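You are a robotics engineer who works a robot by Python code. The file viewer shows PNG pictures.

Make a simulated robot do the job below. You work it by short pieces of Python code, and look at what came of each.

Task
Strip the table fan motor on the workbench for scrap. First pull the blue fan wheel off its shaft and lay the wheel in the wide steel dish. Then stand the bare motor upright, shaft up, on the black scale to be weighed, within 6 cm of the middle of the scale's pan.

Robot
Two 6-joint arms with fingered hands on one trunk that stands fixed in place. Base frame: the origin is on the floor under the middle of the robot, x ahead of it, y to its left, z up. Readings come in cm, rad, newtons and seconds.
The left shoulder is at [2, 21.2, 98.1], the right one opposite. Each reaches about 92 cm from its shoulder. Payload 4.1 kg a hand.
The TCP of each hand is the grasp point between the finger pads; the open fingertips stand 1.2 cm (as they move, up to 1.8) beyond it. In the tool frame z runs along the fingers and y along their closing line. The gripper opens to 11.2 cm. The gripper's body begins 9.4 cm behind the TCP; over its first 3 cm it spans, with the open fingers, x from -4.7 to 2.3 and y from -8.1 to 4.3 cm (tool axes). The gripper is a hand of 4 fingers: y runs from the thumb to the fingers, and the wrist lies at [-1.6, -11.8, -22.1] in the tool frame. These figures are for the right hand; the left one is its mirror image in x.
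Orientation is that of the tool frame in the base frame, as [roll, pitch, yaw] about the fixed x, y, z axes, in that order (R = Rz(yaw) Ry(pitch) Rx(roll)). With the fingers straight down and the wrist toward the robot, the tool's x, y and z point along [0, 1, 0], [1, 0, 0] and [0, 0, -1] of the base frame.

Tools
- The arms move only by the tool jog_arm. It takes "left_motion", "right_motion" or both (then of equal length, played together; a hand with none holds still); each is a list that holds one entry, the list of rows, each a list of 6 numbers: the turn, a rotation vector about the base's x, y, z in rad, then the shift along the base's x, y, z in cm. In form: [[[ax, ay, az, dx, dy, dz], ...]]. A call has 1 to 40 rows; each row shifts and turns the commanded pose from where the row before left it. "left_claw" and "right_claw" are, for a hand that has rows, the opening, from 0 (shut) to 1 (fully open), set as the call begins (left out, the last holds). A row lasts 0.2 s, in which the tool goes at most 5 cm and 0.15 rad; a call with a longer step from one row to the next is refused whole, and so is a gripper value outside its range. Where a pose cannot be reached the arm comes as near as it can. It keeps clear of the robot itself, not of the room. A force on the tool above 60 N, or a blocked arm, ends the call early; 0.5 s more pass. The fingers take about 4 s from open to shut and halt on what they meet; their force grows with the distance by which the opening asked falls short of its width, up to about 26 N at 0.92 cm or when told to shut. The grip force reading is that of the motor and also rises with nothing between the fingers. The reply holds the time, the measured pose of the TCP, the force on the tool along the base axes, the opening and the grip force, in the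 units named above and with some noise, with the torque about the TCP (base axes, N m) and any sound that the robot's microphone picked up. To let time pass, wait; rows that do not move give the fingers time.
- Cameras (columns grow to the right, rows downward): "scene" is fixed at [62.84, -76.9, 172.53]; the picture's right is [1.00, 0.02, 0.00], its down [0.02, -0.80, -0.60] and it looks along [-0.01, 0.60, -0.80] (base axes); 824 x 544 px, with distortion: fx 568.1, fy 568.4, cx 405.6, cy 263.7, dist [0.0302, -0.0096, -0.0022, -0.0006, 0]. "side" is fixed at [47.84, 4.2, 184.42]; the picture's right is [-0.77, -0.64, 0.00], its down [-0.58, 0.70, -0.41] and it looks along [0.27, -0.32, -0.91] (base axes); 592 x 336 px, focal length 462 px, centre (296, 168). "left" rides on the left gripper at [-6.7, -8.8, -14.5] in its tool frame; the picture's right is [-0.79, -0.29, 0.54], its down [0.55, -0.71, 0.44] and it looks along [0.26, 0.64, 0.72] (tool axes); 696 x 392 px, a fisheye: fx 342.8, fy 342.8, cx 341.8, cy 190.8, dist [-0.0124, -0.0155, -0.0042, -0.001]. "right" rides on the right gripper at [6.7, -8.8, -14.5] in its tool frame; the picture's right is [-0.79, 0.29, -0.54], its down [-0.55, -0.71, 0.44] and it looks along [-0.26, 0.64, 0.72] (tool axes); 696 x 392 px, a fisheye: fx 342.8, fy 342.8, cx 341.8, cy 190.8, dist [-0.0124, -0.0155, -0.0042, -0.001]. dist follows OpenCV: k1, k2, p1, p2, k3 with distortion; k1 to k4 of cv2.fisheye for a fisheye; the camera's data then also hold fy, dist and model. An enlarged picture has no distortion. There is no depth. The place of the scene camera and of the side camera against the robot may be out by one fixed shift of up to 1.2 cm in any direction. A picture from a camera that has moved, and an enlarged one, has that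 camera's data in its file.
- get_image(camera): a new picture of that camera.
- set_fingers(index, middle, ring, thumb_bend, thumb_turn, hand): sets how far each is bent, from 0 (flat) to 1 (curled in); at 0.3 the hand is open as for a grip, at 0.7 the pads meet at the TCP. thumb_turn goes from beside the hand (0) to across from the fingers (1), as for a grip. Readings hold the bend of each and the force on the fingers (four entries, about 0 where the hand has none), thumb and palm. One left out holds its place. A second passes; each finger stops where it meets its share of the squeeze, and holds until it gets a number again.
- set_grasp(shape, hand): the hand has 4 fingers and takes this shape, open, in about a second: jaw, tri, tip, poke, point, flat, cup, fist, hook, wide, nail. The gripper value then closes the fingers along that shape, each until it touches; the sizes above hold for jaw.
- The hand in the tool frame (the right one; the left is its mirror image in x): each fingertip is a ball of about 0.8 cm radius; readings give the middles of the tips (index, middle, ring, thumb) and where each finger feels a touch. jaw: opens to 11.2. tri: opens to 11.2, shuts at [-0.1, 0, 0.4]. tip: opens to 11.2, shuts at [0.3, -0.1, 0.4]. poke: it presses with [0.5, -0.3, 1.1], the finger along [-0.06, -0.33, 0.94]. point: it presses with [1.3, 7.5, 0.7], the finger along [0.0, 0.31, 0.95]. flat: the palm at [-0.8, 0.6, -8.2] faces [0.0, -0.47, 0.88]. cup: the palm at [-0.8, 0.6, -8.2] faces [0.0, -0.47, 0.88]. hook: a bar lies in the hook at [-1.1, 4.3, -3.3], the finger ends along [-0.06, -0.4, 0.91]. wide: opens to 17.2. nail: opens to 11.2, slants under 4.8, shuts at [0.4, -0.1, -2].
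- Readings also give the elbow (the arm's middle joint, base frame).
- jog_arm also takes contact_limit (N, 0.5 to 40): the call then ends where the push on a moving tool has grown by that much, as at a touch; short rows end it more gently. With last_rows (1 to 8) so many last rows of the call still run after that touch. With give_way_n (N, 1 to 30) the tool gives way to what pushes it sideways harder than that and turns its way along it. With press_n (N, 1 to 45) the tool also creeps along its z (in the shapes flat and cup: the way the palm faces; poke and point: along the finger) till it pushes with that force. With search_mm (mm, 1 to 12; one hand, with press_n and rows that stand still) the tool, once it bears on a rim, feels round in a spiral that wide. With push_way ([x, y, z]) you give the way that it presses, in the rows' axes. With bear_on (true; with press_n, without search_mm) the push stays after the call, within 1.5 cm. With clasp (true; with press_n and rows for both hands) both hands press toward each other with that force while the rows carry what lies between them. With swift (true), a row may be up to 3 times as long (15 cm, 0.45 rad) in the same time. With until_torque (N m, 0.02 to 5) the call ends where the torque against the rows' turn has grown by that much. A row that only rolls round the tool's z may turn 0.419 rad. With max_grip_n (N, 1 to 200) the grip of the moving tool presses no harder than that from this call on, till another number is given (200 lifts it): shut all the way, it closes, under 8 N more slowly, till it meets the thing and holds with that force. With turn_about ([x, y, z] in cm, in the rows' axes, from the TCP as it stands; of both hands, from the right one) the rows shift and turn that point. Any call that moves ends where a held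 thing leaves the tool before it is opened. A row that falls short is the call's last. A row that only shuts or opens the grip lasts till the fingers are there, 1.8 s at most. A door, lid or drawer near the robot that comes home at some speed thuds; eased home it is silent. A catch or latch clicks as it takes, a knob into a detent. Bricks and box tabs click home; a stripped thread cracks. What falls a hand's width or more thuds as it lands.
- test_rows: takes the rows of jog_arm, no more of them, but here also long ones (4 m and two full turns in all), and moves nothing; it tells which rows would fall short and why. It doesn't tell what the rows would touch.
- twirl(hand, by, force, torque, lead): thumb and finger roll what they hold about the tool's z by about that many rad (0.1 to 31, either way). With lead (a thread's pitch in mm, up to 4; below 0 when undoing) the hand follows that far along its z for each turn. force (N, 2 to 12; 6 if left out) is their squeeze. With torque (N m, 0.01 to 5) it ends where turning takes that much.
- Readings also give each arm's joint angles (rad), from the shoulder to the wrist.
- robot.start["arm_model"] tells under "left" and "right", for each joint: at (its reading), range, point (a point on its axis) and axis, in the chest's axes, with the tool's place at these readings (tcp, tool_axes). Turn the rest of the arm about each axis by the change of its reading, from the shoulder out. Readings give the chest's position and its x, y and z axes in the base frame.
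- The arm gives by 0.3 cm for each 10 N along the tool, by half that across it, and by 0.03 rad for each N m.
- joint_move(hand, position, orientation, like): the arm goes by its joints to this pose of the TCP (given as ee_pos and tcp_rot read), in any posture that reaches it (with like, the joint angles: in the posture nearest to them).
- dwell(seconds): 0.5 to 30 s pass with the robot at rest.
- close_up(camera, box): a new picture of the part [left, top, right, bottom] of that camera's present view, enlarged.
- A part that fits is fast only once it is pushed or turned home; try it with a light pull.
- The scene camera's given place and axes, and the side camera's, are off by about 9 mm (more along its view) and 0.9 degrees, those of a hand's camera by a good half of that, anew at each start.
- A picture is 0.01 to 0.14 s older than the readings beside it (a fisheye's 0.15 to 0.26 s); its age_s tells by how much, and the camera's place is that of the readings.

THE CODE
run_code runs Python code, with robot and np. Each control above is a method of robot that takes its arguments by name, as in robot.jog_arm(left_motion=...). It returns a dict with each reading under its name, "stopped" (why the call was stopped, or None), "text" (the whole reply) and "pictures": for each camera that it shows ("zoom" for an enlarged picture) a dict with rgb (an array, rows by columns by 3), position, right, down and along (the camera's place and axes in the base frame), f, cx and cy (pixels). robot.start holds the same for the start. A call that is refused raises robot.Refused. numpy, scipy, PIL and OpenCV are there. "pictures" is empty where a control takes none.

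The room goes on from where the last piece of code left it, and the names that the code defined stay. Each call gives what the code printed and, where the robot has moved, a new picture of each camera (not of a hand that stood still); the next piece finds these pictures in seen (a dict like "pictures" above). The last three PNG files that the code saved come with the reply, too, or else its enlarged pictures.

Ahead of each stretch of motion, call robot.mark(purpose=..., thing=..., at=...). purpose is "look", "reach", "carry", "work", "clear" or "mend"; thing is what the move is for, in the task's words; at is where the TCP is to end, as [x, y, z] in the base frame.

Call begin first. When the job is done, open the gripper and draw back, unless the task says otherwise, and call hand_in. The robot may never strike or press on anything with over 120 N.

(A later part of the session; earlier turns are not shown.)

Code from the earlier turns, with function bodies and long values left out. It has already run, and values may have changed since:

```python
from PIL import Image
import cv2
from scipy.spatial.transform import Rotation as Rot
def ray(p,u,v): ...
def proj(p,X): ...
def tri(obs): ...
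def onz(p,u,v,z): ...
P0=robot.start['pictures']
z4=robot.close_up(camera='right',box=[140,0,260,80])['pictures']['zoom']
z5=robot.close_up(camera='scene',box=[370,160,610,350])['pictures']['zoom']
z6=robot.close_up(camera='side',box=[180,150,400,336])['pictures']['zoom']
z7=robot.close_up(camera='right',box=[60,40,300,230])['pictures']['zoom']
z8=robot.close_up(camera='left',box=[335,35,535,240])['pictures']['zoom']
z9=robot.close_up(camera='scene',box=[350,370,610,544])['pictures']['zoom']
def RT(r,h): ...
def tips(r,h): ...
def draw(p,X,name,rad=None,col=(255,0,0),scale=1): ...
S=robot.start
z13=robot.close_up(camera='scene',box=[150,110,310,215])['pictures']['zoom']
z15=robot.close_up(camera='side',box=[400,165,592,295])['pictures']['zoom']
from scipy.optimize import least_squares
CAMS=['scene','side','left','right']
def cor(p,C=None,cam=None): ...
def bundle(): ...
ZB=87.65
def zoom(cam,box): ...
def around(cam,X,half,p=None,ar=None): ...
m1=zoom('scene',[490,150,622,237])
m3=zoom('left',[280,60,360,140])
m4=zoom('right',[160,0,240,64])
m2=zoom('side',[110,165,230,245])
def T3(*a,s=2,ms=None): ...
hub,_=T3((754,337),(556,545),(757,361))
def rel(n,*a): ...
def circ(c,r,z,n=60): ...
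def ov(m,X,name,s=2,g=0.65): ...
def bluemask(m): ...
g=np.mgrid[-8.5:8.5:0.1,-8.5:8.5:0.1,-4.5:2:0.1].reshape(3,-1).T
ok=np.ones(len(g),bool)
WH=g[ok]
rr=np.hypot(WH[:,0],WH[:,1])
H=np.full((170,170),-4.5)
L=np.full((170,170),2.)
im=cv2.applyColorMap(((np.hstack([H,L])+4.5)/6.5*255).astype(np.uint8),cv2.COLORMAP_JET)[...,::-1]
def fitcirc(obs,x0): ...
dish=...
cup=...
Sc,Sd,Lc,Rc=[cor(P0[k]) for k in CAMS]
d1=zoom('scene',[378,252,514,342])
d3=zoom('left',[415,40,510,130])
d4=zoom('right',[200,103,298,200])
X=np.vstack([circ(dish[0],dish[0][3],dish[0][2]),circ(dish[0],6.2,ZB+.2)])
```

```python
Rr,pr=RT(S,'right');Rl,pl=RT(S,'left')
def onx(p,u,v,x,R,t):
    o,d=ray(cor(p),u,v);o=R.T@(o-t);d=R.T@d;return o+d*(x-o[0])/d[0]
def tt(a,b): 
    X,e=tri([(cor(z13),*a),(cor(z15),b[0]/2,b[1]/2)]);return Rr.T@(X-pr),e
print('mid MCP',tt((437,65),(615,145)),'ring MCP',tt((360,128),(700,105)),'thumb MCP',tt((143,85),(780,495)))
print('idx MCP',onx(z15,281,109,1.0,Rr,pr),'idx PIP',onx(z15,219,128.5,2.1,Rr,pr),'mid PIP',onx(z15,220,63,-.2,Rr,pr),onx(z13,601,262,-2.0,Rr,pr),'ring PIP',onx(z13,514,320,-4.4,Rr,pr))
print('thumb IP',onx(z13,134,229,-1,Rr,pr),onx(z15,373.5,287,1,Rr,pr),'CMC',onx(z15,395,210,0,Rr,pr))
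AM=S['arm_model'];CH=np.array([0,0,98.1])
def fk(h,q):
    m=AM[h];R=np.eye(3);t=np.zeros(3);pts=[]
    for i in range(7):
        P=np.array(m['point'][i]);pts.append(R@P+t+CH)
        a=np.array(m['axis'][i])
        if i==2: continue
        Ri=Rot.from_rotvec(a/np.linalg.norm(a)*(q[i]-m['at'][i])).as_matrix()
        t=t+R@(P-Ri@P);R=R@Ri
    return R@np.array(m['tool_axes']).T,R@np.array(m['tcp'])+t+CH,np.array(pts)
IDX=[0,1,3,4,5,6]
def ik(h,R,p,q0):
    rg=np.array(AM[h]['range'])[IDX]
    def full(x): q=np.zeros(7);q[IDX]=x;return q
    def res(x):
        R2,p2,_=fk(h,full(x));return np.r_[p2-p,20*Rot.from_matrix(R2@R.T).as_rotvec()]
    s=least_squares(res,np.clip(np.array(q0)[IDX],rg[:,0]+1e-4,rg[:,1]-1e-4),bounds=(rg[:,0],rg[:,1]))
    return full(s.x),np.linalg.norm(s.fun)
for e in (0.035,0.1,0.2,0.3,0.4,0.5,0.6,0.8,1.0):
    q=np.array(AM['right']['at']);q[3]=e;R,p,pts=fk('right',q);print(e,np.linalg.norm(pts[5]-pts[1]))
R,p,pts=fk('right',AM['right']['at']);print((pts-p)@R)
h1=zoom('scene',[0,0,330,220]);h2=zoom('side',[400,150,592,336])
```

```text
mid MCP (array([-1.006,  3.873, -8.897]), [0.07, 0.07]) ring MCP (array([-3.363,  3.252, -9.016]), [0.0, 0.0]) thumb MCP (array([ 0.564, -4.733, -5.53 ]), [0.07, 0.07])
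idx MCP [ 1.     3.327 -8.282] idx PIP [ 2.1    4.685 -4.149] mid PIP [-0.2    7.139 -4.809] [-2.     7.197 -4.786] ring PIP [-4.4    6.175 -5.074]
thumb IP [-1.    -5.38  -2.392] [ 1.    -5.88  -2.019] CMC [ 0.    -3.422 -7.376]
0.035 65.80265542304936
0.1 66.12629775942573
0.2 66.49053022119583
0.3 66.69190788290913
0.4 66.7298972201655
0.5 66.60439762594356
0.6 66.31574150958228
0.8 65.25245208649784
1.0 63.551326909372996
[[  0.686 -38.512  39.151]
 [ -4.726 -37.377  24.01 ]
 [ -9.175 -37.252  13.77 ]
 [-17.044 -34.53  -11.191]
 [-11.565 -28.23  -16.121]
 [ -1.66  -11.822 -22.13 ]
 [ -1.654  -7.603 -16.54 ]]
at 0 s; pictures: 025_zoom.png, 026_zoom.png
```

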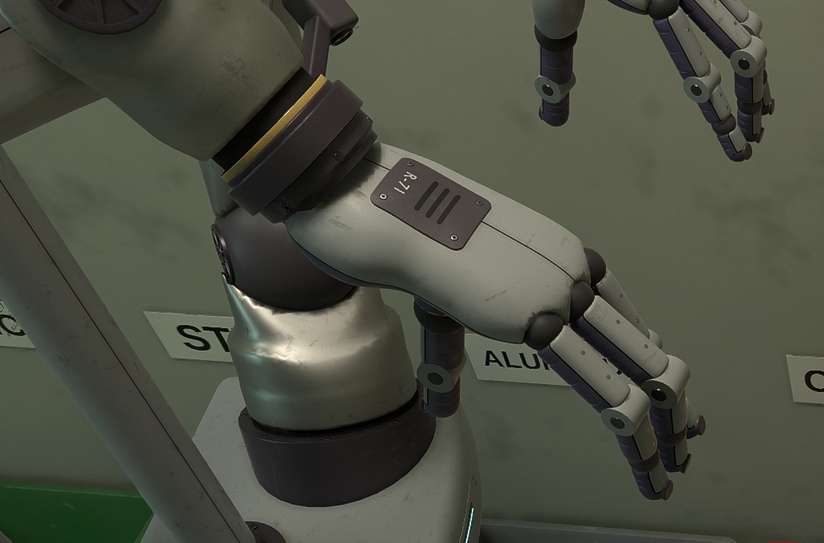

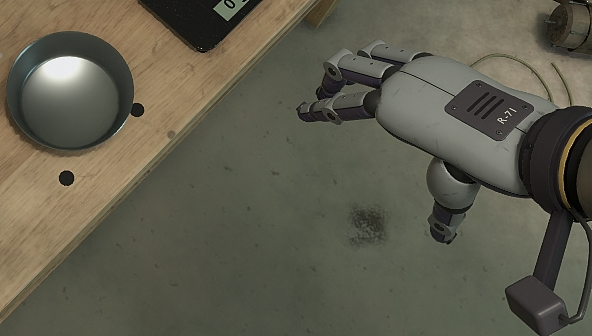

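```python
from scipy.spatial import cKDTree
DISH=np.array([68.5,-22.33,91.95]);CUP=np.array([72.71,-9.56,92.32]);SCALE=np.array([69.42,-46.76,89.43])
def caps(a,b,r1,r2=None,n=7):
    r2=r1 if r2 is None else r2;t=np.linspace(0,1,n)[:,None]
    return np.hstack([np.array(a)*(1-t)+np.array(b)*t,r1*(1-t)+r2*t])
def handmodel(h):
    P={}
    P['index']=np.vstack([caps((1.0,3.3,-8.3),(1.2,4.7,-4.15),1.2),caps((1.2,4.7,-4.15),(1.2,6.3,.4),1.15,.85)])
    P['middle']=np.vstack([caps((-1.1,3.9,-8.9),(-1.1,7.15,-4.8),1.2),caps((-1.1,7.15,-4.8),(-1.1,6.4,.4),1.15,.85)])
    P['ring']=np.vstack([caps((-3.4,3.25,-9),(-3.5,6.2,-5.1),1.2),caps((-3.5,6.2,-5.1),(-3.4,6.4,0),1.15,.85)])
    P['thumb']=np.vstack([caps((0,-3.4,-9.5),(.3,-4.9,-5.3),2.2,1.4),caps((.3,-4.9,-5.3),(0,-6.4,.2),1.3,.9)])
    P['palm']=np.vstack([caps((-3.3,2.2,-9.7),(-2.8,-4,-12.5),1.9,2.3),caps((.6,2.2,-9.4),(0,-4,-12.5),1.9,2.3)])
    P['wrist']=caps((-1.65,-6.6,-15.2),(-1.66,-11.8,-22.1),4.4,5.0)
    P['cam']=np.vstack([caps((6.7,-8.8,-14.5),(7.1,-9.8,-15.7),2.4,n=2),caps((2,-7.6,-16.5),(7,-9.5,-15.5),1.3)])
    if h=='left':
        for v in P.values(): v[:,0]*=-1
    return P
HM={h:handmodel(h) for h in('left','right')}
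def body(h,R,p,q=None):
    B={k:np.hstack([v[:,:3]@R.T+p,v[:,3:]]) for k,v in HM[h].items()}
    if q is not None:
        pts=fk(h,q)[2];B['fore']=np.vstack([caps(pts[5],pts[4],5),caps(pts[4],pts[3],5,6.5)]);B['upper']=caps(pts[3],pts[2],6.5,5.5)
    return B
def dcyl(Sp,c,r,z0,z1):
    a=np.hypot(Sp[:,0]-c[0],Sp[:,1]-c[1])-r;b=np.maximum(Sp[:,2]-z1,z0-Sp[:,2])
    return (np.hypot(np.maximum(a,0),np.maximum(b,0))+np.minimum(np.maximum(a,b),0)-Sp[:,3]).min()
def dbox(Sp,lo,hi):
    d=np.maximum(np.maximum(np.array(lo)-Sp[:,:3],Sp[:,:3]-np.array(hi)),0);return (np.linalg.norm(d,axis=1)-Sp[:,3]).min()
WT=cKDTree(WH[(WH[:,2]>-2.9)][::7]+hub)
def clear(B,wheel=True):
    out={}
    fs={'cup':lambda s:dcyl(s,CUP,2.5,ZB,CUP[2]),'dish':lambda s:dcyl(s,DISH,7.55,ZB,DISH[2]),'bench':lambda s:dbox(s,(54,-150,80),(125,40,ZB)),'vise':lambda s:dbox(s,(52,17.5,80),(74,36,103))}
    if wheel: fs['wheel']=lambda s:(WT.query(s[:,:3])[0]-s[:,3]).min()
    for n,f in fs.items():
        d={k:f(v) for k,v in B.items()};k=min(d,key=d.get);out[n]=(round(float(d[k]),1),k)
    return out
def Rside(psi,th,roll):
    R0=np.array([[0,0,1.],[0,-1,0],[1,0,0]]).T  # x up, y right, z ahead
    return Rot.from_euler('z',psi,degrees=True).as_matrix()@Rot.from_euler('y',th,degrees=True).as_matrix()@R0@Rot.from_euler('z',-roll,degrees=True).as_matrix()
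TH=np.array([0,-5.35,.5]);MI=np.array([-1.1,5.35,.6])
def grasp(psi,th,roll,hh=3.55):
    R=Rside(psi,th,roll);p=np.array([hub[0],hub[1],ZB+hh])-R@((TH+MI)/2);return R,p
for psi in (30,39,48,57):
  for th in (20,25,30,35):
    R,p=grasp(psi,th,7.5);q,e=ik('right',R,p,AM['right']['at'])
    w=R@np.array([-1.66,-11.82,-22.13])+p
    print(psi,th,'wd %.1f'%np.linalg.norm(w-[2,-21.19,98.1]),q.round(2),round(e,2),'h',(np.array([TH,MI,[-3.3,5.3,.2],[1.1,5,.7]])@R.T+p)[:,2].round(1)-ZB,clear(body('right',R,p,q)))
```

```text
30 20 wd 63.3 [-0.3   1.37  0.    0.55  1.24 -0.52 -0.21] 0.0 h [3.45 3.65 1.75 5.65] {'cup': (-0.3, 'wrist'), 'dish': (6.9, 'wrist'), 'bench': (1.0, 'ring'), 'vise': (14.2, 'cam'), 'wheel': (-0.3, 'index')}
30 25 wd 63.9 [-0.29  1.37  0.    0.47  1.51 -0.5  -0.54] 0.0 h [3.45 3.65 1.85 5.55] {'cup': (0.6, 'palm'), 'dish': (7.6, 'wrist'), 'bench': (1.1, 'ring'), 'vise': (13.7, 'cam'), 'wheel': (-0.9, 'index')}
30 30 wd 64.6 [-0.26  1.35  0.    0.83 -1.99  0.59  3.  ] 1.06 h [3.45 3.65 1.95 5.45] {'cup': (1.5, 'palm'), 'dish': (8.3, 'wrist'), 'bench': (1.3, 'ring'), 'vise': (13.2, 'cam'), 'wheel': (-1.1, 'index')}
30 35 wd 65.5 [-0.27  1.33  0.    0.86 -1.94  0.59  2.93] 0.0 h [3.45 3.65 2.05 5.35] {'cup': (2.5, 'palm'), 'dish': (9.0, 'palm'), 'bench': (1.4, 'ring'), 'vise': (12.7, 'cam'), 'wheel': (-1.1, 'index')}
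39 20 wd 62.8 [-0.26  1.32  0.    0.63  1.06 -0.34 -0.08] 0.0 h [3.45 3.65 1.75 5.65] {'cup': (-1.9, 'wrist'), 'dish': (4.2, 'wrist'), 'bench': (1.0, 'ring'), 'vise': (16.4, 'thumb'), 'wheel': (-0.2, 'index')}
39 25 wd 63.3 [-0.23  1.32  0.    0.54  1.5  -0.3  -0.58] 0.0 h [3.45 3.65 1.85 5.55] {'cup': (-0.5, 'wrist'), 'dish': (5.2, 'wrist'), 'bench': (1.1, 'ring'), 'vise': (16.2, 'cam'), 'wheel': (-0.7, 'index')}
39 30 wd 63.9 [-0.2   1.31  0.    0.85 -2.09  0.39  3.  ] 1.49 h [3.45 3.65 1.95 5.45] {'cup': (0.8, 'wrist'), 'dish': (6.2, 'wrist'), 'bench': (1.3, 'ring'), 'vise': (15.5, 'cam'), 'wheel': (-1.1, 'index')}
39 35 wd 64.8 [-0.2   1.28  0.    0.91 -2.12  0.41  3.  ] 0.06 h [3.45 3.65 2.05 5.35] {'cup': (2.1, 'wrist'), 'dish': (7.4, 'wrist'), 'bench': (1.4, 'ring'), 'vise': (14.9, 'cam'), 'wheel': (-1.1, 'index')}
48 20 wd 63.1 [-0.23  1.31  0.    0.65  0.72 -0.18  0.22] 0.0 h [3.45 3.65 1.75 5.65] {'cup': (-2.0, 'wrist'), 'dish': (1.5, 'wrist'), 'bench': (1.0, 'ring'), 'vise': (16.7, 'thumb'), 'wheel': (0.2, 'index')}
48 25 wd 63.5 [-0.12  1.31  0.    0.54  2.08 -0.06 -1.23] 0.0 h [3.45 3.65 1.85 5.55] {'cup': (-0.6, 'wrist'), 'dish': (2.8, 'wrist'), 'bench': (1.1, 'ring'), 'vise': (16.7, 'thumb'), 'wheel': (-0.4, 'index')}
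48 30 wd 64.1 [-0.26  1.63  0.    0.03 -0.61  0.39  1.43] 1.49 h [3.45 3.65 1.95 5.45] {'cup': (0.7, 'wrist'), 'dish': (4.3, 'wrist'), 'bench': (1.3, 'ring'), 'vise': (16.7, 'thumb'), 'wheel': (-0.9, 'index')}
48 35 wd 64.9 [-0.14  1.28  0.    0.86 -2.22  0.2   3.  ] 0.26 h [3.45 3.65 2.05 5.35] {'cup': (1.9, 'wrist'), 'dish': (5.7, 'wrist'), 'bench': (1.4, 'ring'), 'vise': (16.7, 'thumb'), 'wheel': (-1.2, 'index')}
57 20 wd 64.2 [-0.19  1.32  0.    0.78 -0.26 -0.23  1.15] 0.0 h [3.45 3.65 1.75 5.65] {'cup': (-2.0, 'wrist'), 'dish': (-0.5, 'wrist'), 'bench': (1.0, 'ring'), 'vise': (17.1, 'thumb'), 'wheel': (0.4, 'palm')}
57 25 wd 64.6 [-0.21  1.32  0.    0.68 -0.1  -0.07  0.94] 0.0 h [3.45 3.65 1.85 5.55] {'cup': (-0.6, 'wrist'), 'dish': (1.2, 'wrist'), 'bench': (1.1, 'ring'), 'vise': (17.1, 'thumb'), 'wheel': (-0.3, 'palm')}
57 30 wd 65.1 [-0.21  1.35  0.    0.6  -0.27  0.06  1.07] 0.48 h [3.45 3.65 1.95 5.45] {'cup': (0.7, 'wrist'), 'dish': (2.9, 'wrist'), 'bench': (1.3, 'ring'), 'vise': (17.1, 'thumb'), 'wheel': (-1.1, 'palm')}
57 35 wd 65.7 [-0.22  1.35  0.    0.6  -0.61  0.14  1.36] 0.34 h [3.45 3.65 2.05 5.35] {'cup': (1.9, 'wrist'), 'dish': (4.4, 'wrist'), 'bench': (1.4, 'ring'), 'vise': (17.1, 'thumb'), 'wheel': (-1.6, 'palm')}
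at 0 s; pictures: none, as the robot has not moved
```

```python
def ovs(m,Sp,name,s=1.5,cam=None):
    q=cor(m,cam=cam);im=cv2.resize((255*(m['rgb']/255.)**.7).astype(np.uint8),None,fx=s,fy=s,interpolation=cv2.INTER_CUBIC)
    for c in Sp:
        d=c[:3]-q['position'];d/=np.linalg.norm(d);a=np.cross(d,[0,0,1.]);a/=np.linalg.norm(a);b=np.cross(d,a)
        t=np.linspace(0,2*np.pi,30)[:,None];uv=proj(q,c[:3]+c[3]*(a*np.cos(t)+b*np.sin(t)))*s
        cv2.polylines(im,[uv.astype(np.int32)],True,(255,0,0),1)
    Image.fromarray(im).save(name)
for h,sg in (('right',1),('left',-1)): HM[h]['wrist']=caps((-1.65*sg,-6.4,-14.9),(-1.66*sg,-11.8,-22.1),3.7,4.2,n=4)
B=body('right',Rr,pr,S['right_joint angles']);Sp=np.vstack([v[::2] if len(v)>4 else v for v in B.values()])
ovs(h1,Sp,'a.png');ovs(h2,Sp,'b.png',s=2)
```

```text
at 0 s; pictures: a.png, b.png
```

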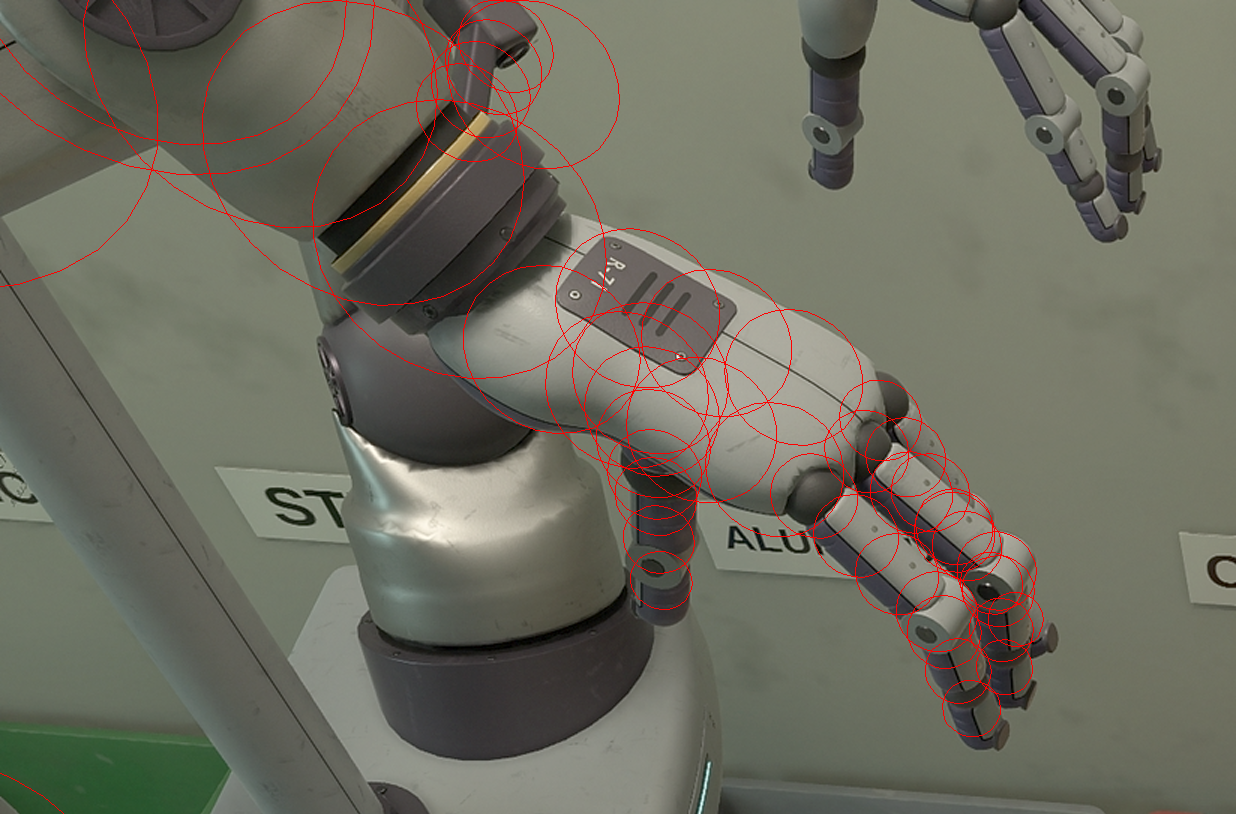

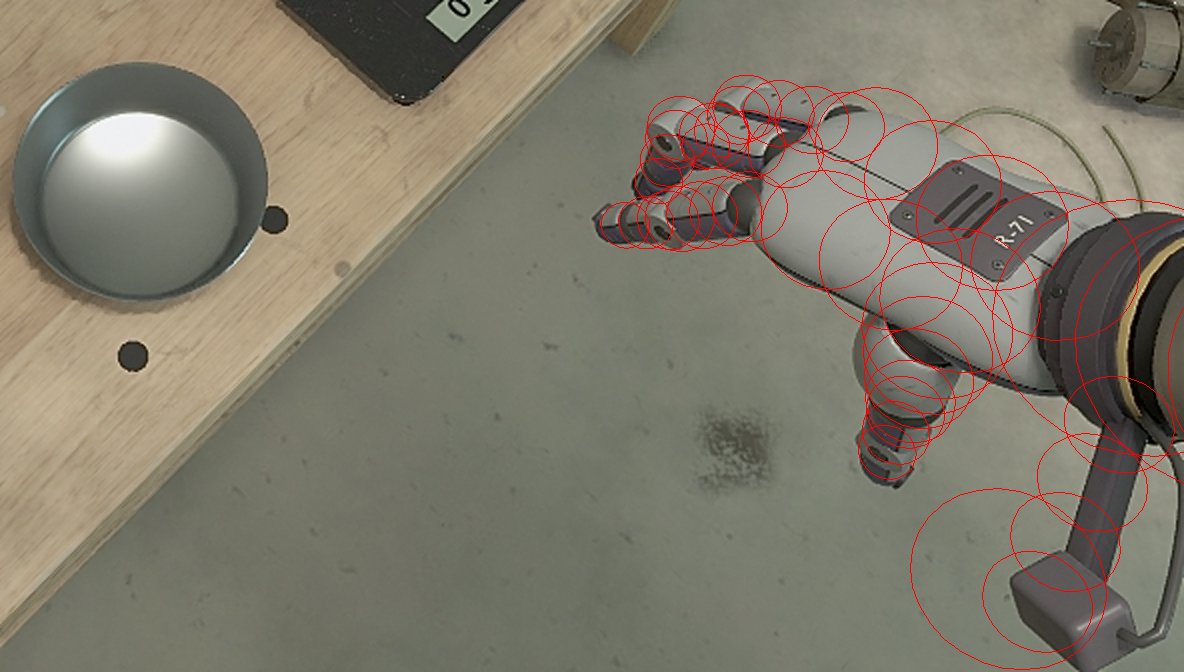

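```python
for h,sg in (('right',1),('left',-1)):
    HM[h]['wrist']=np.vstack([caps((-1.65*sg,-6.6,-15.2),(-1.66*sg,-10.2,-20),3.5,3.8,n=5),[[-1.66*sg,-11.8,-22.1,5.0]]])
ii,jj=np.where(H>-4.4);xs=(169-ii)/10-8.5;ys=(169-jj)/10-8.5;zs=(H[ii,jj]+L[ii,jj])/2
BL=np.stack([xs,ys,zs],1);BL=BL[np.hypot(xs,ys)>1.7]
print(BL[:,2].min(),BL[:,2].max())
rr=np.hypot(BL[:,0],BL[:,1]);aa=np.degrees(np.arctan2(BL[:,1],BL[:,0]))%360
for r0 in (1.9,2.3,3,4,5,6,7):
    print(r0,[(a,round(BL[(abs(rr-r0)<.12)&(abs(aa-a)<2.5),2].mean(),1)) for a in range(144,217,6) if ((abs(rr-r0)<.12)&(abs(aa-a)<2.5)).any()].__repr__().replace('np.float64',''))
WT=cKDTree(BL+hub)
qf=np.array([-0.3,1.37,0,0.55,1.24,-0.52,-0.21])
for psi in (22,26,30,35,39):
  for th in (18,22,26):
   for roll in (2,6):
    R,p=grasp(psi,th,roll);q,e=ik('right',R,p,qf)
    w=R@np.array([-1.66,-11.82,-22.13])+p;c=clear(body('right',R,p,q))
    print(psi,th,roll,'wd %.1f'%np.linalg.norm(w-[2,-21.19,98.1]),q.round(2),round(e,2),'h',((np.array([TH,MI,[-3.3,5.3,.2],[1.1,5,.7]])@R.T+p)[:,2]-ZB).round(1),c['cup'],c['bench'],c['wheel'])
```

```text
-2.8 0.15000000000000036
1.9 [(156, (-1.6)), (162, (-1.5)), (168, (-1.4)), (174, (-1.2)), (180, (-1.1)), (186, (-1.0)), (192, (-0.8)), (198, (-0.8))]
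2.3 [(150, (-1.8)), (156, (-1.8)), (162, (-1.6)), (168, (-1.4)), (174, (-1.3)), (180, (-1.1)), (186, (-0.9)), (192, (-0.8)), (198, (-0.9))]
3 [(150, (-2.0)), (156, (-2.0)), (162, (-1.8)), (168, (-1.6)), (174, (-1.4)), (180, (-1.2)), (186, (-1.0)), (192, (-0.8)), (198, (-0.6))]
4 [(144, (-2.6)), (150, (-2.5)), (156, (-2.4)), (162, (-2.2)), (168, (-1.9)), (174, (-1.6)), (180, (-1.3)), (186, (-1.0)), (192, (-0.7)), (198, (-0.5)), (204, (-0.2)), (210, (-0.2)), (216, (-2.5))]
5 [(150, (-2.6)), (156, (-2.6)), (162, (-2.4)), (168, (-2.1)), (174, (-1.7)), (180, (-1.4)), (186, (-1.0)), (192, (-0.7)), (198, (-0.3)), (204, (-0.1)), (210, (-0.1))]
6 [(156, (-2.6)), (162, (-2.6)), (168, (-2.3)), (174, (-2.0)), (180, (-1.6)), (186, (-1.2)), (192, (-0.8)), (198, (-0.4)), (204, (-0.1)), (210, (-0.0))]
7 [(162, (-2.4)), (168, (-2.3)), (174, (-2.0)), (180, (-1.6)), (186, (-1.3)), (192, (-0.9)), (198, (-0.6)), (204, (-0.3))]
22 18 2 wd 64.7 [-0.33  1.47  0.    0.34  1.47 -0.67 -0.33] 0.0 h [3.9 3.2 1.2 5.2] (0.9, 'palm') (0.4, 'ring') (0.5, 'index')
22 18 6 wd 64.5 [-0.34  1.46  0.    0.38  1.36 -0.67 -0.28] 0.0 h [3.6 3.5 1.6 5.6] (0.8, 'palm') (0.8, 'ring') (0.3, 'index')
22 22 2 wd 65.1 [-0.32  1.48  0.    0.25  1.64 -0.68 -0.56] 0.0 h [3.9 3.2 1.3 5.2] (1.1, 'palm') (0.5, 'ring') (0.0, 'index')
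22 22 6 wd 64.8 [-0.33  1.47  0.    0.31  1.52 -0.67 -0.49] 0.0 h [3.6 3.5 1.7 5.5] (1.0, 'palm') (0.9, 'ring') (-0.3, 'index')
22 26 2 wd 65.7 [-0.31  1.56  0.    0.03  1.87 -0.73 -0.86] 0.08 h [3.9 3.2 1.4 5.1] (1.5, 'palm') (0.6, 'ring') (-0.5, 'index')
22 26 6 wd 65.3 [-0.32  1.5   0.    0.19  1.72 -0.69 -0.74] 0.0 h [3.6 3.5 1.7 5.4] (1.4, 'palm') (1.0, 'ring') (-0.8, 'index')
26 18 2 wd 64.0 [-0.32  1.41  0.    0.45  1.39 -0.6  -0.25] 0.0 h [3.9 3.2 1.2 5.2] (0.4, 'palm') (0.4, 'ring') (0.5, 'index')
26 18 6 wd 63.8 [-0.32  1.41  0.    0.49  1.27 -0.6  -0.19] 0.0 h [3.6 3.5 1.6 5.6] (0.3, 'palm') (0.8, 'ring') (0.2, 'index')
26 22 2 wd 64.4 [-0.31  1.42  0.    0.39  1.57 -0.6  -0.48] 0.0 h [3.9 3.2 1.3 5.2] (0.8, 'palm') (0.5, 'ring') (-0.0, 'index')
26 22 6 wd 64.1 [-0.31  1.41  0.    0.43  1.45 -0.59 -0.41] 0.0 h [3.6 3.5 1.7 5.5] (0.6, 'palm') (0.9, 'ring') (-0.3, 'index')
26 26 2 wd 65.0 [-0.3   1.44  0.    0.28  1.76 -0.63 -0.73] 0.0 h [3.9 3.2 1.4 5.1] (1.3, 'palm') (0.6, 'ring') (-0.5, 'index')
26 26 6 wd 64.6 [-0.3   1.42  0.    0.35  1.64 -0.6  -0.66] 0.0 h [3.6 3.5 1.7 5.4] (1.1, 'palm') (1.0, 'ring') (-0.7, 'index')
30 18 2 wd 63.5 [-0.3   1.37  0.    0.53  1.32 -0.52 -0.2 ] 0.0 h [3.9 3.2 1.2 5.2] (-0.1, 'palm') (0.4, 'ring') (0.5, 'index')
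30 18 6 wd 63.3 [-0.3   1.37  0.    0.56  1.19 -0.53 -0.12] 0.0 h [3.6 3.5 1.6 5.6] (-0.2, 'palm') (0.8, 'ring') (0.2, 'index')
30 22 2 wd 63.9 [-0.29  1.37  0.    0.47  1.53 -0.52 -0.45] 0.0 h [3.9 3.2 1.3 5.2] (0.4, 'palm') (0.5, 'ring') (0.0, 'index')
30 22 6 wd 63.6 [-0.29  1.37  0.    0.5   1.39 -0.51 -0.37] 0.0 h [3.6 3.5 1.7 5.5] (0.2, 'palm') (0.9, 'ring') (-0.2, 'index')
30 26 2 wd 64.4 [-0.28  1.39  0.    0.39  1.74 -0.54 -0.71] 0.0 h [3.9 3.2 1.4 5.1] (1.0, 'palm') (0.6, 'ring') (-0.5, 'index')
30 26 6 wd 64.1 [-0.28  1.38  0.    0.44  1.61 -0.51 -0.63] 0.0 h [3.6 3.5 1.7 5.4] (0.8, 'palm') (1.0, 'ring') (-0.8, 'index')
35 18 2 wd 63.0 [-0.27  1.34  0.    0.58  1.25 -0.42 -0.14] 0.0 h [3.9 3.2 1.2 5.2] (-0.7, 'palm') (0.4, 'ring') (0.6, 'index')
35 18 6 wd 62.9 [-0.28  1.34  0.    0.62  1.08 -0.44 -0.03] 0.0 h [3.6 3.5 1.6 5.6] (-0.9, 'palm') (0.8, 'ring') (0.3, 'index')
35 22 2 wd 63.4 [-0.26  1.34  0.    0.53  1.51 -0.41 -0.45] 0.0 h [3.9 3.2 1.3 5.2] (-0.1, 'palm') (0.5, 'ring') (0.0, 'index')
35 22 6 wd 63.2 [-0.27  1.34  0.    0.56  1.34 -0.4  -0.34] 0.0 h [3.6 3.5 1.7 5.5] (-0.4, 'palm') (0.9, 'ring') (-0.2, 'index')
35 26 2 wd 64.0 [-0.24  1.35  0.    0.46  1.75 -0.43 -0.74] 0.0 h [3.9 3.2 1.4 5.1] (0.7, 'palm') (0.6, 'ring') (-0.5, 'index')
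35 26 6 wd 63.7 [-0.25  1.34  0.    0.5   1.61 -0.4  -0.65] 0.0 h [3.6 3.5 1.7 5.4] (0.4, 'palm') (1.0, 'ring') (-0.7, 'index')
39 18 2 wd 62.9 [-0.25  1.32  0.    0.61  1.19 -0.33 -0.11] 0.0 h [3.9 3.2 1.2 5.2] (-1.2, 'palm') (0.4, 'ring') (0.7, 'index')
39 18 6 wd 62.7 [-0.26  1.33  0.    0.65  0.98 -0.36  0.05] 0.0 h [3.6 3.5 1.6 5.6] (-1.4, 'palm') (0.8, 'ring') (0.4, 'index')
39 22 2 wd 63.2 [-0.23  1.32  0.    0.55  1.53 -0.31 -0.49] 0.0 h [3.9 3.2 1.3 5.2] (-0.4, 'palm') (0.5, 'ring') (0.1, 'index')
39 22 6 wd 63.0 [-0.24  1.32  0.    0.58  1.32 -0.31 -0.34] 0.0 h [3.6 3.5 1.7 5.5] (-0.7, 'palm') (0.9, 'ring') (-0.1, 'index')
39 26 2 wd 63.8 [-0.21  1.33  0.    0.49  1.82 -0.34 -0.83] 0.0 h [3.9 3.2 1.4 5.1] (0.5, 'palm') (0.6, 'ring') (-0.4, 'index')
39 26 6 wd 63.5 [-0.22  1.32  0.    0.52  1.65 -0.31 -0.72] 0.0 h [3.6 3.5 1.7 5.4] (0.2, 'palm') (1.0, 'ring') (-0.6, 'index')
at 0 s; pictures: none, as the robot has not moved
```

```python
MY=np.diag([1,-1,1.]);MX=np.diag([-1,1,1.])
def RsideL(psi,th,roll): return MY@Rside(-psi,th,roll)@MX
def graspL(c,psi,th,roll,hh=3.55):
    R=RsideL(psi,th,roll);p=np.array([c[0],c[1],ZB+hh])-R@MX@((TH+MI)/2);return R,p
def allik(h,R,p,n=60):
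    rng=np.random.default_rng(0);rg=np.array(AM[h]['range']);out=[]
    for i in range(n):
        q,e=ik(h,R,p,rng.uniform(rg[:,0],rg[:,1]))
        if e<0.02 and not any(np.abs(q-o).max()<0.03 for o in out): out.append(q)
    return out
WORK=np.array([66.5,2.5])
for c,psi in ((hub,-51),(WORK,-21),(WORK,-36)):
    R,p=graspL(c,psi,14,6);print(c,psi,p)
    for q in allik('left',R,p): print('  ',q.round(2),fk('left',q)[2][3].round(0),clear(body('left',R,p,q)))
def Rdown(head,tilt=0):
    R0=np.array([[0,1,0],[1,0,0],[0,0,-1.]]).T
    return Rot.from_euler('z',head,degrees=True).as_matrix()@Rot.from_euler('y',-tilt,degrees=True).as_matrix()@R0
for p,hd in (((66.5,2.5,99),3),((66.5,2.5,104),3),((68.5,-22.3,93),-5),((66.5,2.5,91.5),24),((69.4,-46.8,93.3),-15),((69.4,-46.8,103),-15)):
    R=Rdown(hd);q,e=ik('right',R,np.array(p),AM['right']['at']);print(p,hd,q.round(2),round(e,2),fk('right',q)[2][3].round(0))
```

```text
[87.645 -1.781 99.205] -51 [87.347 -1.506 91.864]
   [-0.08  1.38  0.    0.64  2.74  0.26 -1.78] [ 39.  20. 102.] {'cup': (7.1, 'thumb'), 'dish': (13.4, 'thumb'), 'bench': (0.7, 'ring'), 'vise': (-4.2, 'fore'), 'wheel': (0.7, 'index')}
   [-0.26  1.38  0.    0.67  0.29 -0.28  0.73] [ 38.  13. 105.] {'cup': (7.1, 'thumb'), 'dish': (13.4, 'thumb'), 'bench': (0.7, 'ring'), 'vise': (2.6, 'fore'), 'wheel': (0.7, 'index')}
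[66.5  2.5] -21 [66.105  2.59  91.864]
   [-0.33  1.02  0.    2.04 -2.5   1.47 -2.19] [ 34.  17. 117.] {'cup': (7.4, 'thumb'), 'dish': (11.1, 'thumb'), 'bench': (0.7, 'ring'), 'vise': (5.3, 'middle'), 'wheel': (13.7, 'index')}
   [-0.54  1.04  0.    1.71  0.89 -1.29  0.71] [ 31.  10. 119.] {'cup': (7.4, 'thumb'), 'dish': (11.1, 'thumb'), 'bench': (0.7, 'ring'), 'vise': (5.3, 'middle'), 'wheel': (13.7, 'index')}
[66.5  2.5] -36 [66.142  2.689 91.864]
   [-0.44  0.96  0.    1.89  0.54 -1.2   0.84] [ 32.  14. 120.] {'cup': (9.1, 'thumb'), 'dish': (12.3, 'thumb'), 'bench': (0.7, 'ring'), 'vise': (4.9, 'palm'), 'wheel': (12.2, 'index')}
(66.5, 2.5, 99) 3 [-0.56  0.88  0.    1.2  -0.83  0.79  0.91] 0.0 [ 28. -13. 123.]
(66.5, 2.5, 104) 3 [-0.59  0.89  0.    1.   -0.72  0.95  0.77] 0.0 [ 28. -12. 123.]
(68.5, -22.3, 93) -5 [-0.14  0.7   0.    1.51 -0.99  0.5   0.9 ] 0.0 [ 29. -27. 124.]
(66.5, 2.5, 91.5) 24 [-0.46  0.91  0.    1.33 -0.66  0.48  0.46] 0.0 [ 30. -15. 122.]
(69.4, -46.8, 93.3) -15 [ 0.2   0.79  0.    0.98 -0.49  0.68  0.23] 0.0 [ 30. -35. 118.]
(69.4, -46.8, 103) -15 [ 0.14  0.92  0.    0.36 -0.38  1.16  0.03] 0.0 [ 33. -32. 115.]
at 0 s; pictures: none, as the robot has not moved
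```

```python
v1=zoom('scene',[335,45,505,160]);v2=zoom('right',[0,0,110,135]);v3=zoom('left',[200,210,350,375])
```

```text
at 0 s; pictures: 027_zoom.png, 028_zoom.png, 029_zoom.png
```

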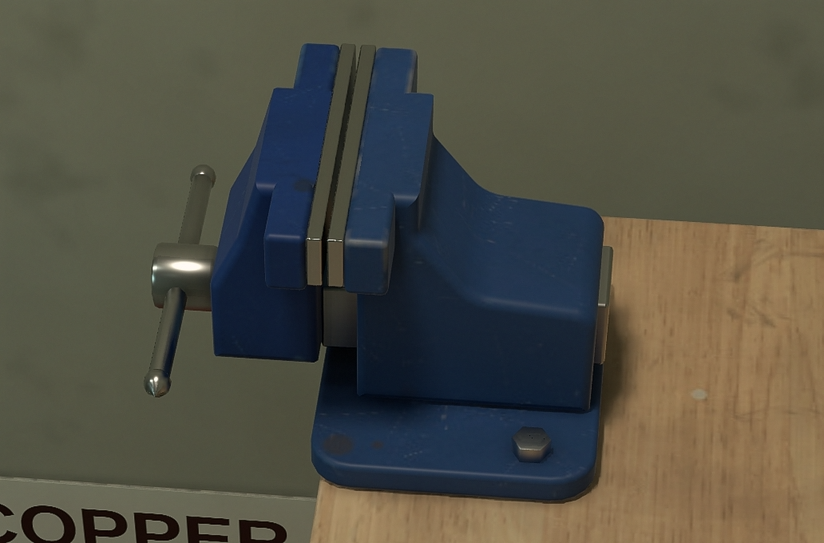

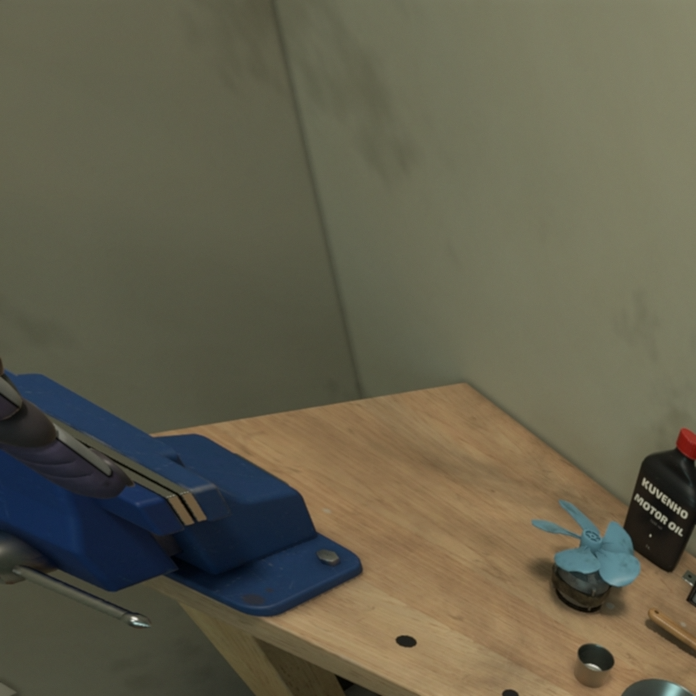

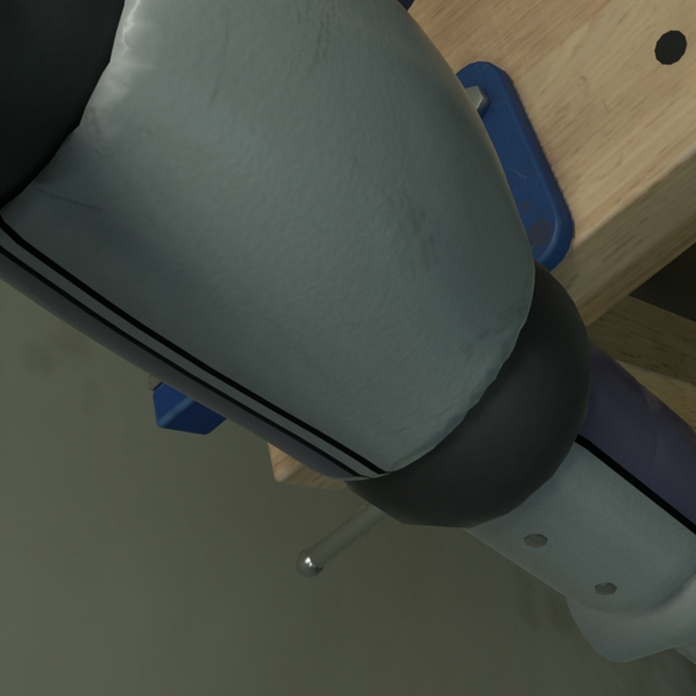

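```python
print(tri([(cor(v1),326,239),(cor(v2),180,494)]),tri([(cor(v1),157,383),(cor(v2),138,621)]),tri([(cor(v1),531,438),(cor(v2),328,555)]))
from scipy.spatial.transform import Slerp
from scipy.interpolate import CubicSpline,PchipInterpolator
def torows(poses):
    return [list(map(float,np.r_[Rot.from_matrix(b[0]@a[0].T).as_rotvec(),b[1]-a[1]])) for a,b in zip(poses[:-1],poses[1:])]
def mind(A,B):
    best=(99,)
    for k,a in A.items():
        for l,b in B.items():
            d=(np.linalg.norm(a[:,None,:3]-b[None,:,:3],axis=2)-a[:,None,3]-b[None,:,3]).min()
            if d<best[0]: best=(round(float(d),1),k,l)
    return best
def check(h,poses,q,other=None,wheel=True,every=1):
    qs=[]
    for i,(R,p) in enumerate(poses):
        q,e=ik(h,R,p,q);qs.append(q);B=body(h,R,p,q)
        if i%every==0 or i==len(poses)-1: print(i,p.round(1),q[IDX].round(2),round(e,2),{k:v for k,v in clear(B,wheel).items() if v[0]<5},mind(B,other) if other else '')
    return qs
Rg,pg=graspL(hub,-49,14,6,3.55)
print(((np.array([TH,MI,[-3.3,5.3,.2],[1.1,5,.7]])@MX@Rg.T+pg)-[hub[0],hub[1],ZB]))
qg,_=ik('left',Rg,pg,[-0.26,1.38,0,0.67,0.29,-0.28,0.73])
hd=np.radians(-46);back=-np.array([np.cos(hd),np.sin(hd),0])
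Rpre=RsideL(-42,14,6);ppre=pg+back*8.5+[0,0,1.6]
qpre,e=ik('left',Rpre,ppre,qg);print(qpre,e)
q0=np.array(S['left_joint angles']);BR=body('right',Rr,pr,S['right_joint angles'])
for t in np.linspace(0,1,15):
    q=q0+(qpre-q0)*t;R,p,_=fk('left',q);B=body('left',R,p,q)
    print(round(t,2),p.round(1),R[:,2].round(2),{k:v for k,v in clear(B).items() if v[0]<6},mind(B,BR))
sl=Slerp([0,1],Rot.from_matrix([Rpre,Rg]))
_=check('left',[(sl(t).as_matrix(),ppre+(pg-ppre)*t) for t in np.linspace(0,1,9)],qpre,BR)
```

```text
(array([ 60.567,  19.75 , 100.337]), [0.02, 0.02]) (array([52.907, 19.952, 92.394]), [0.04, 0.04]) (array([69.763, 19.268, 89.999]), [0.01, 0.01])
[[-4.093 -3.49   3.55 ]
 [ 4.093  3.49   3.55 ]
 [ 3.626  4.301  1.519]
 [ 4.062  2.644  5.613]]
[-0.266  1.105  0.     1.254  0.377 -0.665  0.721] 4.040809013801846e-14
0.0 [ 39.    4.7 119.9] [-0.  0. -1.] {} (10.8, 'cam', 'cam')
0.07 [ 41.2   1.  118.3] [-0.03 -0.1  -0.99] {} (8.8, 'cam', 'cam')
0.14 [ 43.7  -2.4 116.8] [-0.05 -0.21 -0.98] {} (7.8, 'cam', 'cam')
0.21 [ 46.4  -5.5 115.4] [-0.07 -0.32 -0.95] {} (7.8, 'cam', 'cam')
0.29 [ 49.3  -8.  114.1] [-0.07 -0.43 -0.9 ] {} (8.9, 'cam', 'cam')
0.36 [ 52.5 -10.  112.8] [-0.05 -0.53 -0.85] {} (11.1, 'cam', 'cam')
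0.43 [ 56.  -11.4 111.5] [-0.02 -0.62 -0.78] {} (14.1, 'cam', 'index')
0.5 [ 59.6 -12.1 110.1] [ 0.02 -0.7  -0.71] {} (15.1, 'cam', 'index')
0.57 [ 63.4 -12.  108.6] [ 0.09 -0.77 -0.63] {} (16.8, 'cam', 'index')
0.64 [ 67.2 -11.2 106.8] [ 0.18 -0.81 -0.55] {} (19.1, 'cam', 'index')
0.71 [ 70.9  -9.5 104.8] [ 0.27 -0.84 -0.48] {'wheel': (4.9, 'ring')} (21.9, 'cam', 'index')
0.79 [ 74.3  -7.  102.4] [ 0.38 -0.83 -0.4 ] {'wheel': (0.9, 'ring')} (25.2, 'cam', 'index')
0.86 [77.3 -3.8 99.8] [ 0.5  -0.8  -0.34] {'cup': (5.8, 'thumb'), 'vise': (3.9, 'fore'), 'wheel': (-0.1, 'ring')} (27.6, 'fore', 'cam')
0.93 [79.7  0.1 96.8] [ 0.61 -0.74 -0.29] {'cup': (4.2, 'thumb'), 'bench': (5.7, 'ring'), 'vise': (2.0, 'fore'), 'wheel': (-0.7, 'index')} (29.4, 'fore', 'cam')
1.0 [81.4  4.6 93.5] [ 0.72 -0.65 -0.24] {'bench': (2.3, 'ring'), 'vise': (0.4, 'fore'), 'wheel': (2.9, 'index')} (31.3, 'fore', 'cam')
0 [81.4  4.6 93.5] [-0.27  1.1   1.25  0.38 -0.67  0.72] 0.0 {'bench': (2.3, 'ring'), 'vise': (0.4, 'fore'), 'wheel': (2.9, 'index')} (31.3, 'fore', 'cam')
1 [82.2  3.8 93.3] [-0.27  1.13  1.2   0.37 -0.63  0.72] 0.0 {'bench': (2.1, 'ring'), 'vise': (0.7, 'fore'), 'wheel': (2.3, 'index')} (31.5, 'upper', 'cam')
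2 [82.9  3.1 93.1] [-0.27  1.16  1.14  0.37 -0.6   0.71] 0.0 {'bench': (1.9, 'ring'), 'vise': (1.0, 'fore'), 'wheel': (1.8, 'index')} (31.6, 'fore', 'cam')
3 [83.6  2.3 92.9] [-0.27  1.19  1.08  0.37 -0.56  0.71] 0.0 {'bench': (1.7, 'ring'), 'vise': (1.5, 'fore'), 'wheel': (1.5, 'index')} (31.9, 'upper', 'cam')
4 [84.4  1.5 92.7] [-0.27  1.22  1.01  0.37 -0.51  0.7 ] 0.0 {'bench': (1.5, 'ring'), 'vise': (1.6, 'fore'), 'wheel': (1.2, 'index')} (32.1, 'fore', 'cam')
5 [85.1  0.8 92.5] [-0.27  1.25  0.94  0.37 -0.47  0.69] 0.0 {'bench': (1.3, 'ring'), 'vise': (1.9, 'fore'), 'wheel': (1.0, 'index')} (32.5, 'fore', 'thumb')
6 [85.9  0.  92.3] [-0.27  1.29  0.86  0.38 -0.42  0.67] 0.0 {'bench': (1.1, 'ring'), 'vise': (2.3, 'fore'), 'wheel': (0.8, 'index')} (32.5, 'upper', 'thumb')
7 [86.6 -0.8 92.1] [-0.27  1.33  0.77  0.4  -0.36  0.64] 0.0 {'bench': (0.9, 'ring'), 'vise': (2.7, 'fore'), 'wheel': (0.8, 'index')} (32.5, 'upper', 'thumb')
8 [87.3 -1.5 91.9] [-0.27  1.38  0.65  0.44 -0.29  0.59] 0.0 {'bench': (0.7, 'ring'), 'vise': (3.0, 'fore'), 'wheel': (0.8, 'index')} (32.6, 'upper', 'thumb')
at 0 s; pictures: none, as the robot has not moved
```

```python
def clear(B,wheel=True):
    out={}
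    fs={'cup':lambda s:dcyl(s,CUP,2.5,ZB,CUP[2]),'dish':lambda s:dcyl(s,DISH,7.55,ZB,DISH[2]),'bench':lambda s:dbox(s,(54,-150,80),(125,40,ZB)),
        'vise':lambda s:min(dbox(s,(52,19.3,80),(74,36,100.5)),dbox(s,(59.5,17.5,80),(74,36,90)))}
    if wheel:
        fs['wheel']=lambda s:(WT.query(s[:,:3])[0]-s[:,3]).min()
        fs['motor']=lambda s:dcyl(s,hub,4.55,ZB,ZB+6)
    for n,f in fs.items():
        d={k:f(v) for k,v in B.items()};k=min(d,key=d.get);out[n]=(round(float(d[k]),1),k)
    return out
Rg,pg=graspL(hub,-50,14,6,3.55)
qg,_=ik('left',Rg,pg,qg)
hd=np.radians(-32);back=-np.array([np.cos(hd),np.sin(hd),0])
Rpre=RsideL(-42,14,6);ppre=pg+back*6+[0,0,1.1]
qpre,e=ik('left',Rpre,ppre,qg)
def bez(P,t):
    P=np.array(P,float)
    while len(P)>1: P=P[:-1]*(1-t)+P[1:]*t
    return P[0]
def ease(n): t=np.linspace(0,1,n+1);return 0.75*(3*t**2-2*t**3)+0.25*t
R0,p0,_=fk('left',q0)
ctrl=[p0,p0+[12,0,-3],ppre+back*9+[0,0,2.5],ppre]
poses=[];q=q0.copy();QS=[]
for t in ease(22):
    pt=bez(ctrl,t);w=q0+(qpre-q0)*t
    w[5]=bez([[q0[5]],[0.1],[-1.0],[qpre[5]]],t)[0]
    def res(x):
        qq=w.copy();qq[[0,1,3]]=x;return fk('left',qq)[1]-pt
    x=least_squares(res,q[[0,1,3]]).x;q=w.copy();q[[0,1,3]]=x;QS.append(q)
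    R,p,_=fk('left',q);poses.append((R,p));B=body('left',R,p,q)
    print(p.round(1),R[:,2].round(2),q[IDX].round(2),{k:v for k,v in clear(B).items() if v[0]<5},mind(B,BR)[0])
poses[0]=(Rl,pl)
rows=torows(poses);A=np.array(rows);print(np.linalg.norm(A[:,:3],axis=1).round(3),np.linalg.norm(A[:,3:],axis=1).round(1))
sl=Slerp([0,1],Rot.from_matrix([Rpre,Rg]));fin=[(sl(t).as_matrix(),ppre+(pg-ppre)*t) for t in ease(6)]
_=check('left',fin,qpre)
t=robot.test_rows(left_motion=[rows+torows(fin)]);print(t['text'])
```

```text
[ 39.    4.7 119.9] [-0.  0. -1.] [-0.94  0.11  1.7  -0.67  1.15  0.84] {} 10.8
[ 39.5   4.7 119.7] [ 0.   -0.04 -1.  ] [-0.91  0.1   1.72 -0.65  1.1   0.84] {} 11.4
[ 40.5   4.7 119.5] [ 0.01 -0.11 -0.99] [-0.87  0.09  1.73 -0.62  1.03  0.84] {} 12.3
[ 41.7   4.7 119. ] [ 0.01 -0.19 -0.98] [-0.81  0.08  1.76 -0.59  0.92  0.83] {} 13.4
[ 43.3   4.8 118.3] [ 0.03 -0.28 -0.96] [-0.75  0.07  1.79 -0.54  0.8   0.82] {} 14.9
[ 45.3   4.8 117.3] [ 0.04 -0.37 -0.93] [-0.67  0.08  1.82 -0.49  0.66  0.81] {} 16.6
[ 47.6   4.9 116.1] [ 0.07 -0.46 -0.88] [-0.6   0.1   1.86 -0.44  0.51  0.8 ] {} 18.5
[ 50.1   4.9 114.5] [ 0.1  -0.55 -0.83] [-0.52  0.13  1.89 -0.38  0.35  0.79] {} 20.7
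[ 53.    5.  112.7] [ 0.14 -0.62 -0.77] [-0.45  0.19  1.91 -0.31  0.19  0.78] {} 22.9
[ 56.    5.  110.7] [ 0.19 -0.68 -0.7 ] [-0.4   0.26  1.93 -0.25  0.03  0.77] {} 25.3
[ 59.1   5.  108.5] [ 0.25 -0.73 -0.64] [-0.35  0.34  1.92 -0.18 -0.13  0.76] {} 27.7
[ 62.2   5.  106.2] [ 0.32 -0.75 -0.58] [-0.32  0.44  1.9  -0.11 -0.27  0.75] {} 30.1
[ 65.3   4.9 104. ] [ 0.39 -0.76 -0.52] [-0.3   0.54  1.86 -0.04 -0.4   0.73] {} 31.4
[ 68.3   4.7 101.8] [ 0.46 -0.76 -0.47] [-0.29  0.64  1.81  0.03 -0.51  0.72] {'vise': (3.9, 'wrist')} 31.0
[71.1  4.5 99.8] [ 0.52 -0.74 -0.42] [-0.28  0.74  1.73  0.1  -0.59  0.71] {'vise': (1.4, 'wrist')} 30.8
[73.6  4.2 98.1] [ 0.58 -0.72 -0.38] [-0.28  0.83  1.64  0.17 -0.65  0.7 ] {'vise': (0.3, 'wrist'), 'wheel': (4.3, 'index')} 30.5
[75.8  3.9 96.6] [ 0.62 -0.7  -0.35] [-0.29  0.91  1.55  0.23 -0.69  0.69] {'vise': (1.3, 'fore'), 'wheel': (2.6, 'index')} 30.3
[77.6  3.5 95.4] [ 0.66 -0.68 -0.32] [-0.29  0.99  1.46  0.28 -0.7   0.68] {'bench': (4.9, 'ring'), 'vise': (2.3, 'fore'), 'wheel': (1.6, 'index')} 30.2
[79.2  3.  94.4] [ 0.69 -0.66 -0.29] [-0.29  1.05  1.37  0.33 -0.7   0.67] {'bench': (3.9, 'ring'), 'vise': (3.2, 'fore'), 'wheel': (1.2, 'index'), 'motor': (4.5, 'index')} 30.2
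[80.4  2.6 93.8] [ 0.71 -0.65 -0.27] [-0.3   1.09  1.29  0.38 -0.69  0.66] {'cup': (4.9, 'thumb'), 'bench': (3.1, 'ring'), 'vise': (3.9, 'fore'), 'wheel': (1.1, 'index'), 'motor': (3.6, 'index')} 30.2
[81.3  2.2 93.4] [ 0.71 -0.65 -0.26] [-0.3   1.13  1.23  0.41 -0.67  0.66] {'cup': (4.9, 'thumb'), 'bench': (2.5, 'ring'), 'vise': (4.5, 'fore'), 'wheel': (1.1, 'index'), 'motor': (3.0, 'index')} 30.4
[81.9  1.9 93.1] [ 0.72 -0.65 -0.25] [-0.3   1.15  1.18  0.44 -0.65  0.65] {'cup': (4.9, 'thumb'), 'bench': (2.1, 'ring'), 'vise': (4.8, 'fore'), 'wheel': (1.2, 'index'), 'motor': (2.5, 'index')} 30.5
[82.3  1.7 93. ] [ 0.72 -0.65 -0.24] [-0.3   1.17  1.15  0.46 -0.63  0.65] {'bench': (1.8, 'ring'), 'vise': (4.9, 'fore'), 'wheel': (1.3, 'index'), 'motor': (2.3, 'index')} 30.6
[0.045 0.065 0.081 0.094 0.103 0.109 0.113 0.114 0.113 0.11  0.105 0.099 0.093 0.086 0.078 0.069 0.059 0.049 0.04  0.032 0.024 0.016] [0.6 1.  1.4 1.8 2.2 2.6 3.  3.3 3.6 3.8 3.9 3.8 3.7 3.4 3.1 2.7 2.3 1.8 1.4 1.1 0.7 0.5]
0 [82.3  1.7 93. ] [-0.3   1.17  1.15  0.46 -0.63  0.65] 0.0 {'bench': (1.8, 'ring'), 'vise': (4.9, 'fore'), 'wheel': (1.3, 'index'), 'motor': (2.3, 'index')} 
1 [82.7  1.4 92.9] [-0.3   1.18  1.11  0.45 -0.61  0.65] 0.0 {'bench': (1.7, 'ring'), 'vise': (4.9, 'fore'), 'wheel': (1.2, 'index'), 'motor': (1.8, 'index')} 
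2 [83.7  0.8 92.7] [-0.29  1.21  1.04  0.43 -0.55  0.66] 0.0 {'bench': (1.5, 'ring'), 'vise': (4.8, 'fore'), 'wheel': (1.1, 'index'), 'motor': (1.2, 'index')} 
3 [84.8  0.1 92.4] [-0.29  1.25  0.95  0.4  -0.48  0.66] 0.0 {'bench': (1.3, 'ring'), 'vise': (4.8, 'fore'), 'wheel': (1.0, 'index'), 'motor': (0.6, 'index')} 
4 [85.9 -0.6 92.2] [-0.28  1.3   0.84  0.38 -0.41  0.67] 0.0 {'bench': (1.0, 'ring'), 'vise': (4.7, 'fore'), 'wheel': (0.8, 'index'), 'motor': (0.3, 'index')} 
5 [86.8 -1.2 92. ] [-0.27  1.35  0.73  0.37 -0.33  0.67] 0.0 {'bench': (0.8, 'ring'), 'vise': (4.7, 'fore'), 'wheel': (0.7, 'index'), 'motor': (0.2, 'index')} 
6 [87.3 -1.5 91.9] [-0.27  1.38  0.66  0.37 -0.28  0.66] 0.0 {'bench': (0.7, 'ring'), 'vise': (4.7, 'fore'), 'wheel': (0.8, 'index'), 'motor': (0.1, 'index')} 
every row is in reach
left fingertips at the last pose, as now bent (base frame): [[92.6, 1.7, 93.5], [92.5, 2.4, 91.3], [92.1, 3.2, 89.2], [82.5, -5.7, 91.1]]
at 0 s; pictures: scene, side
```

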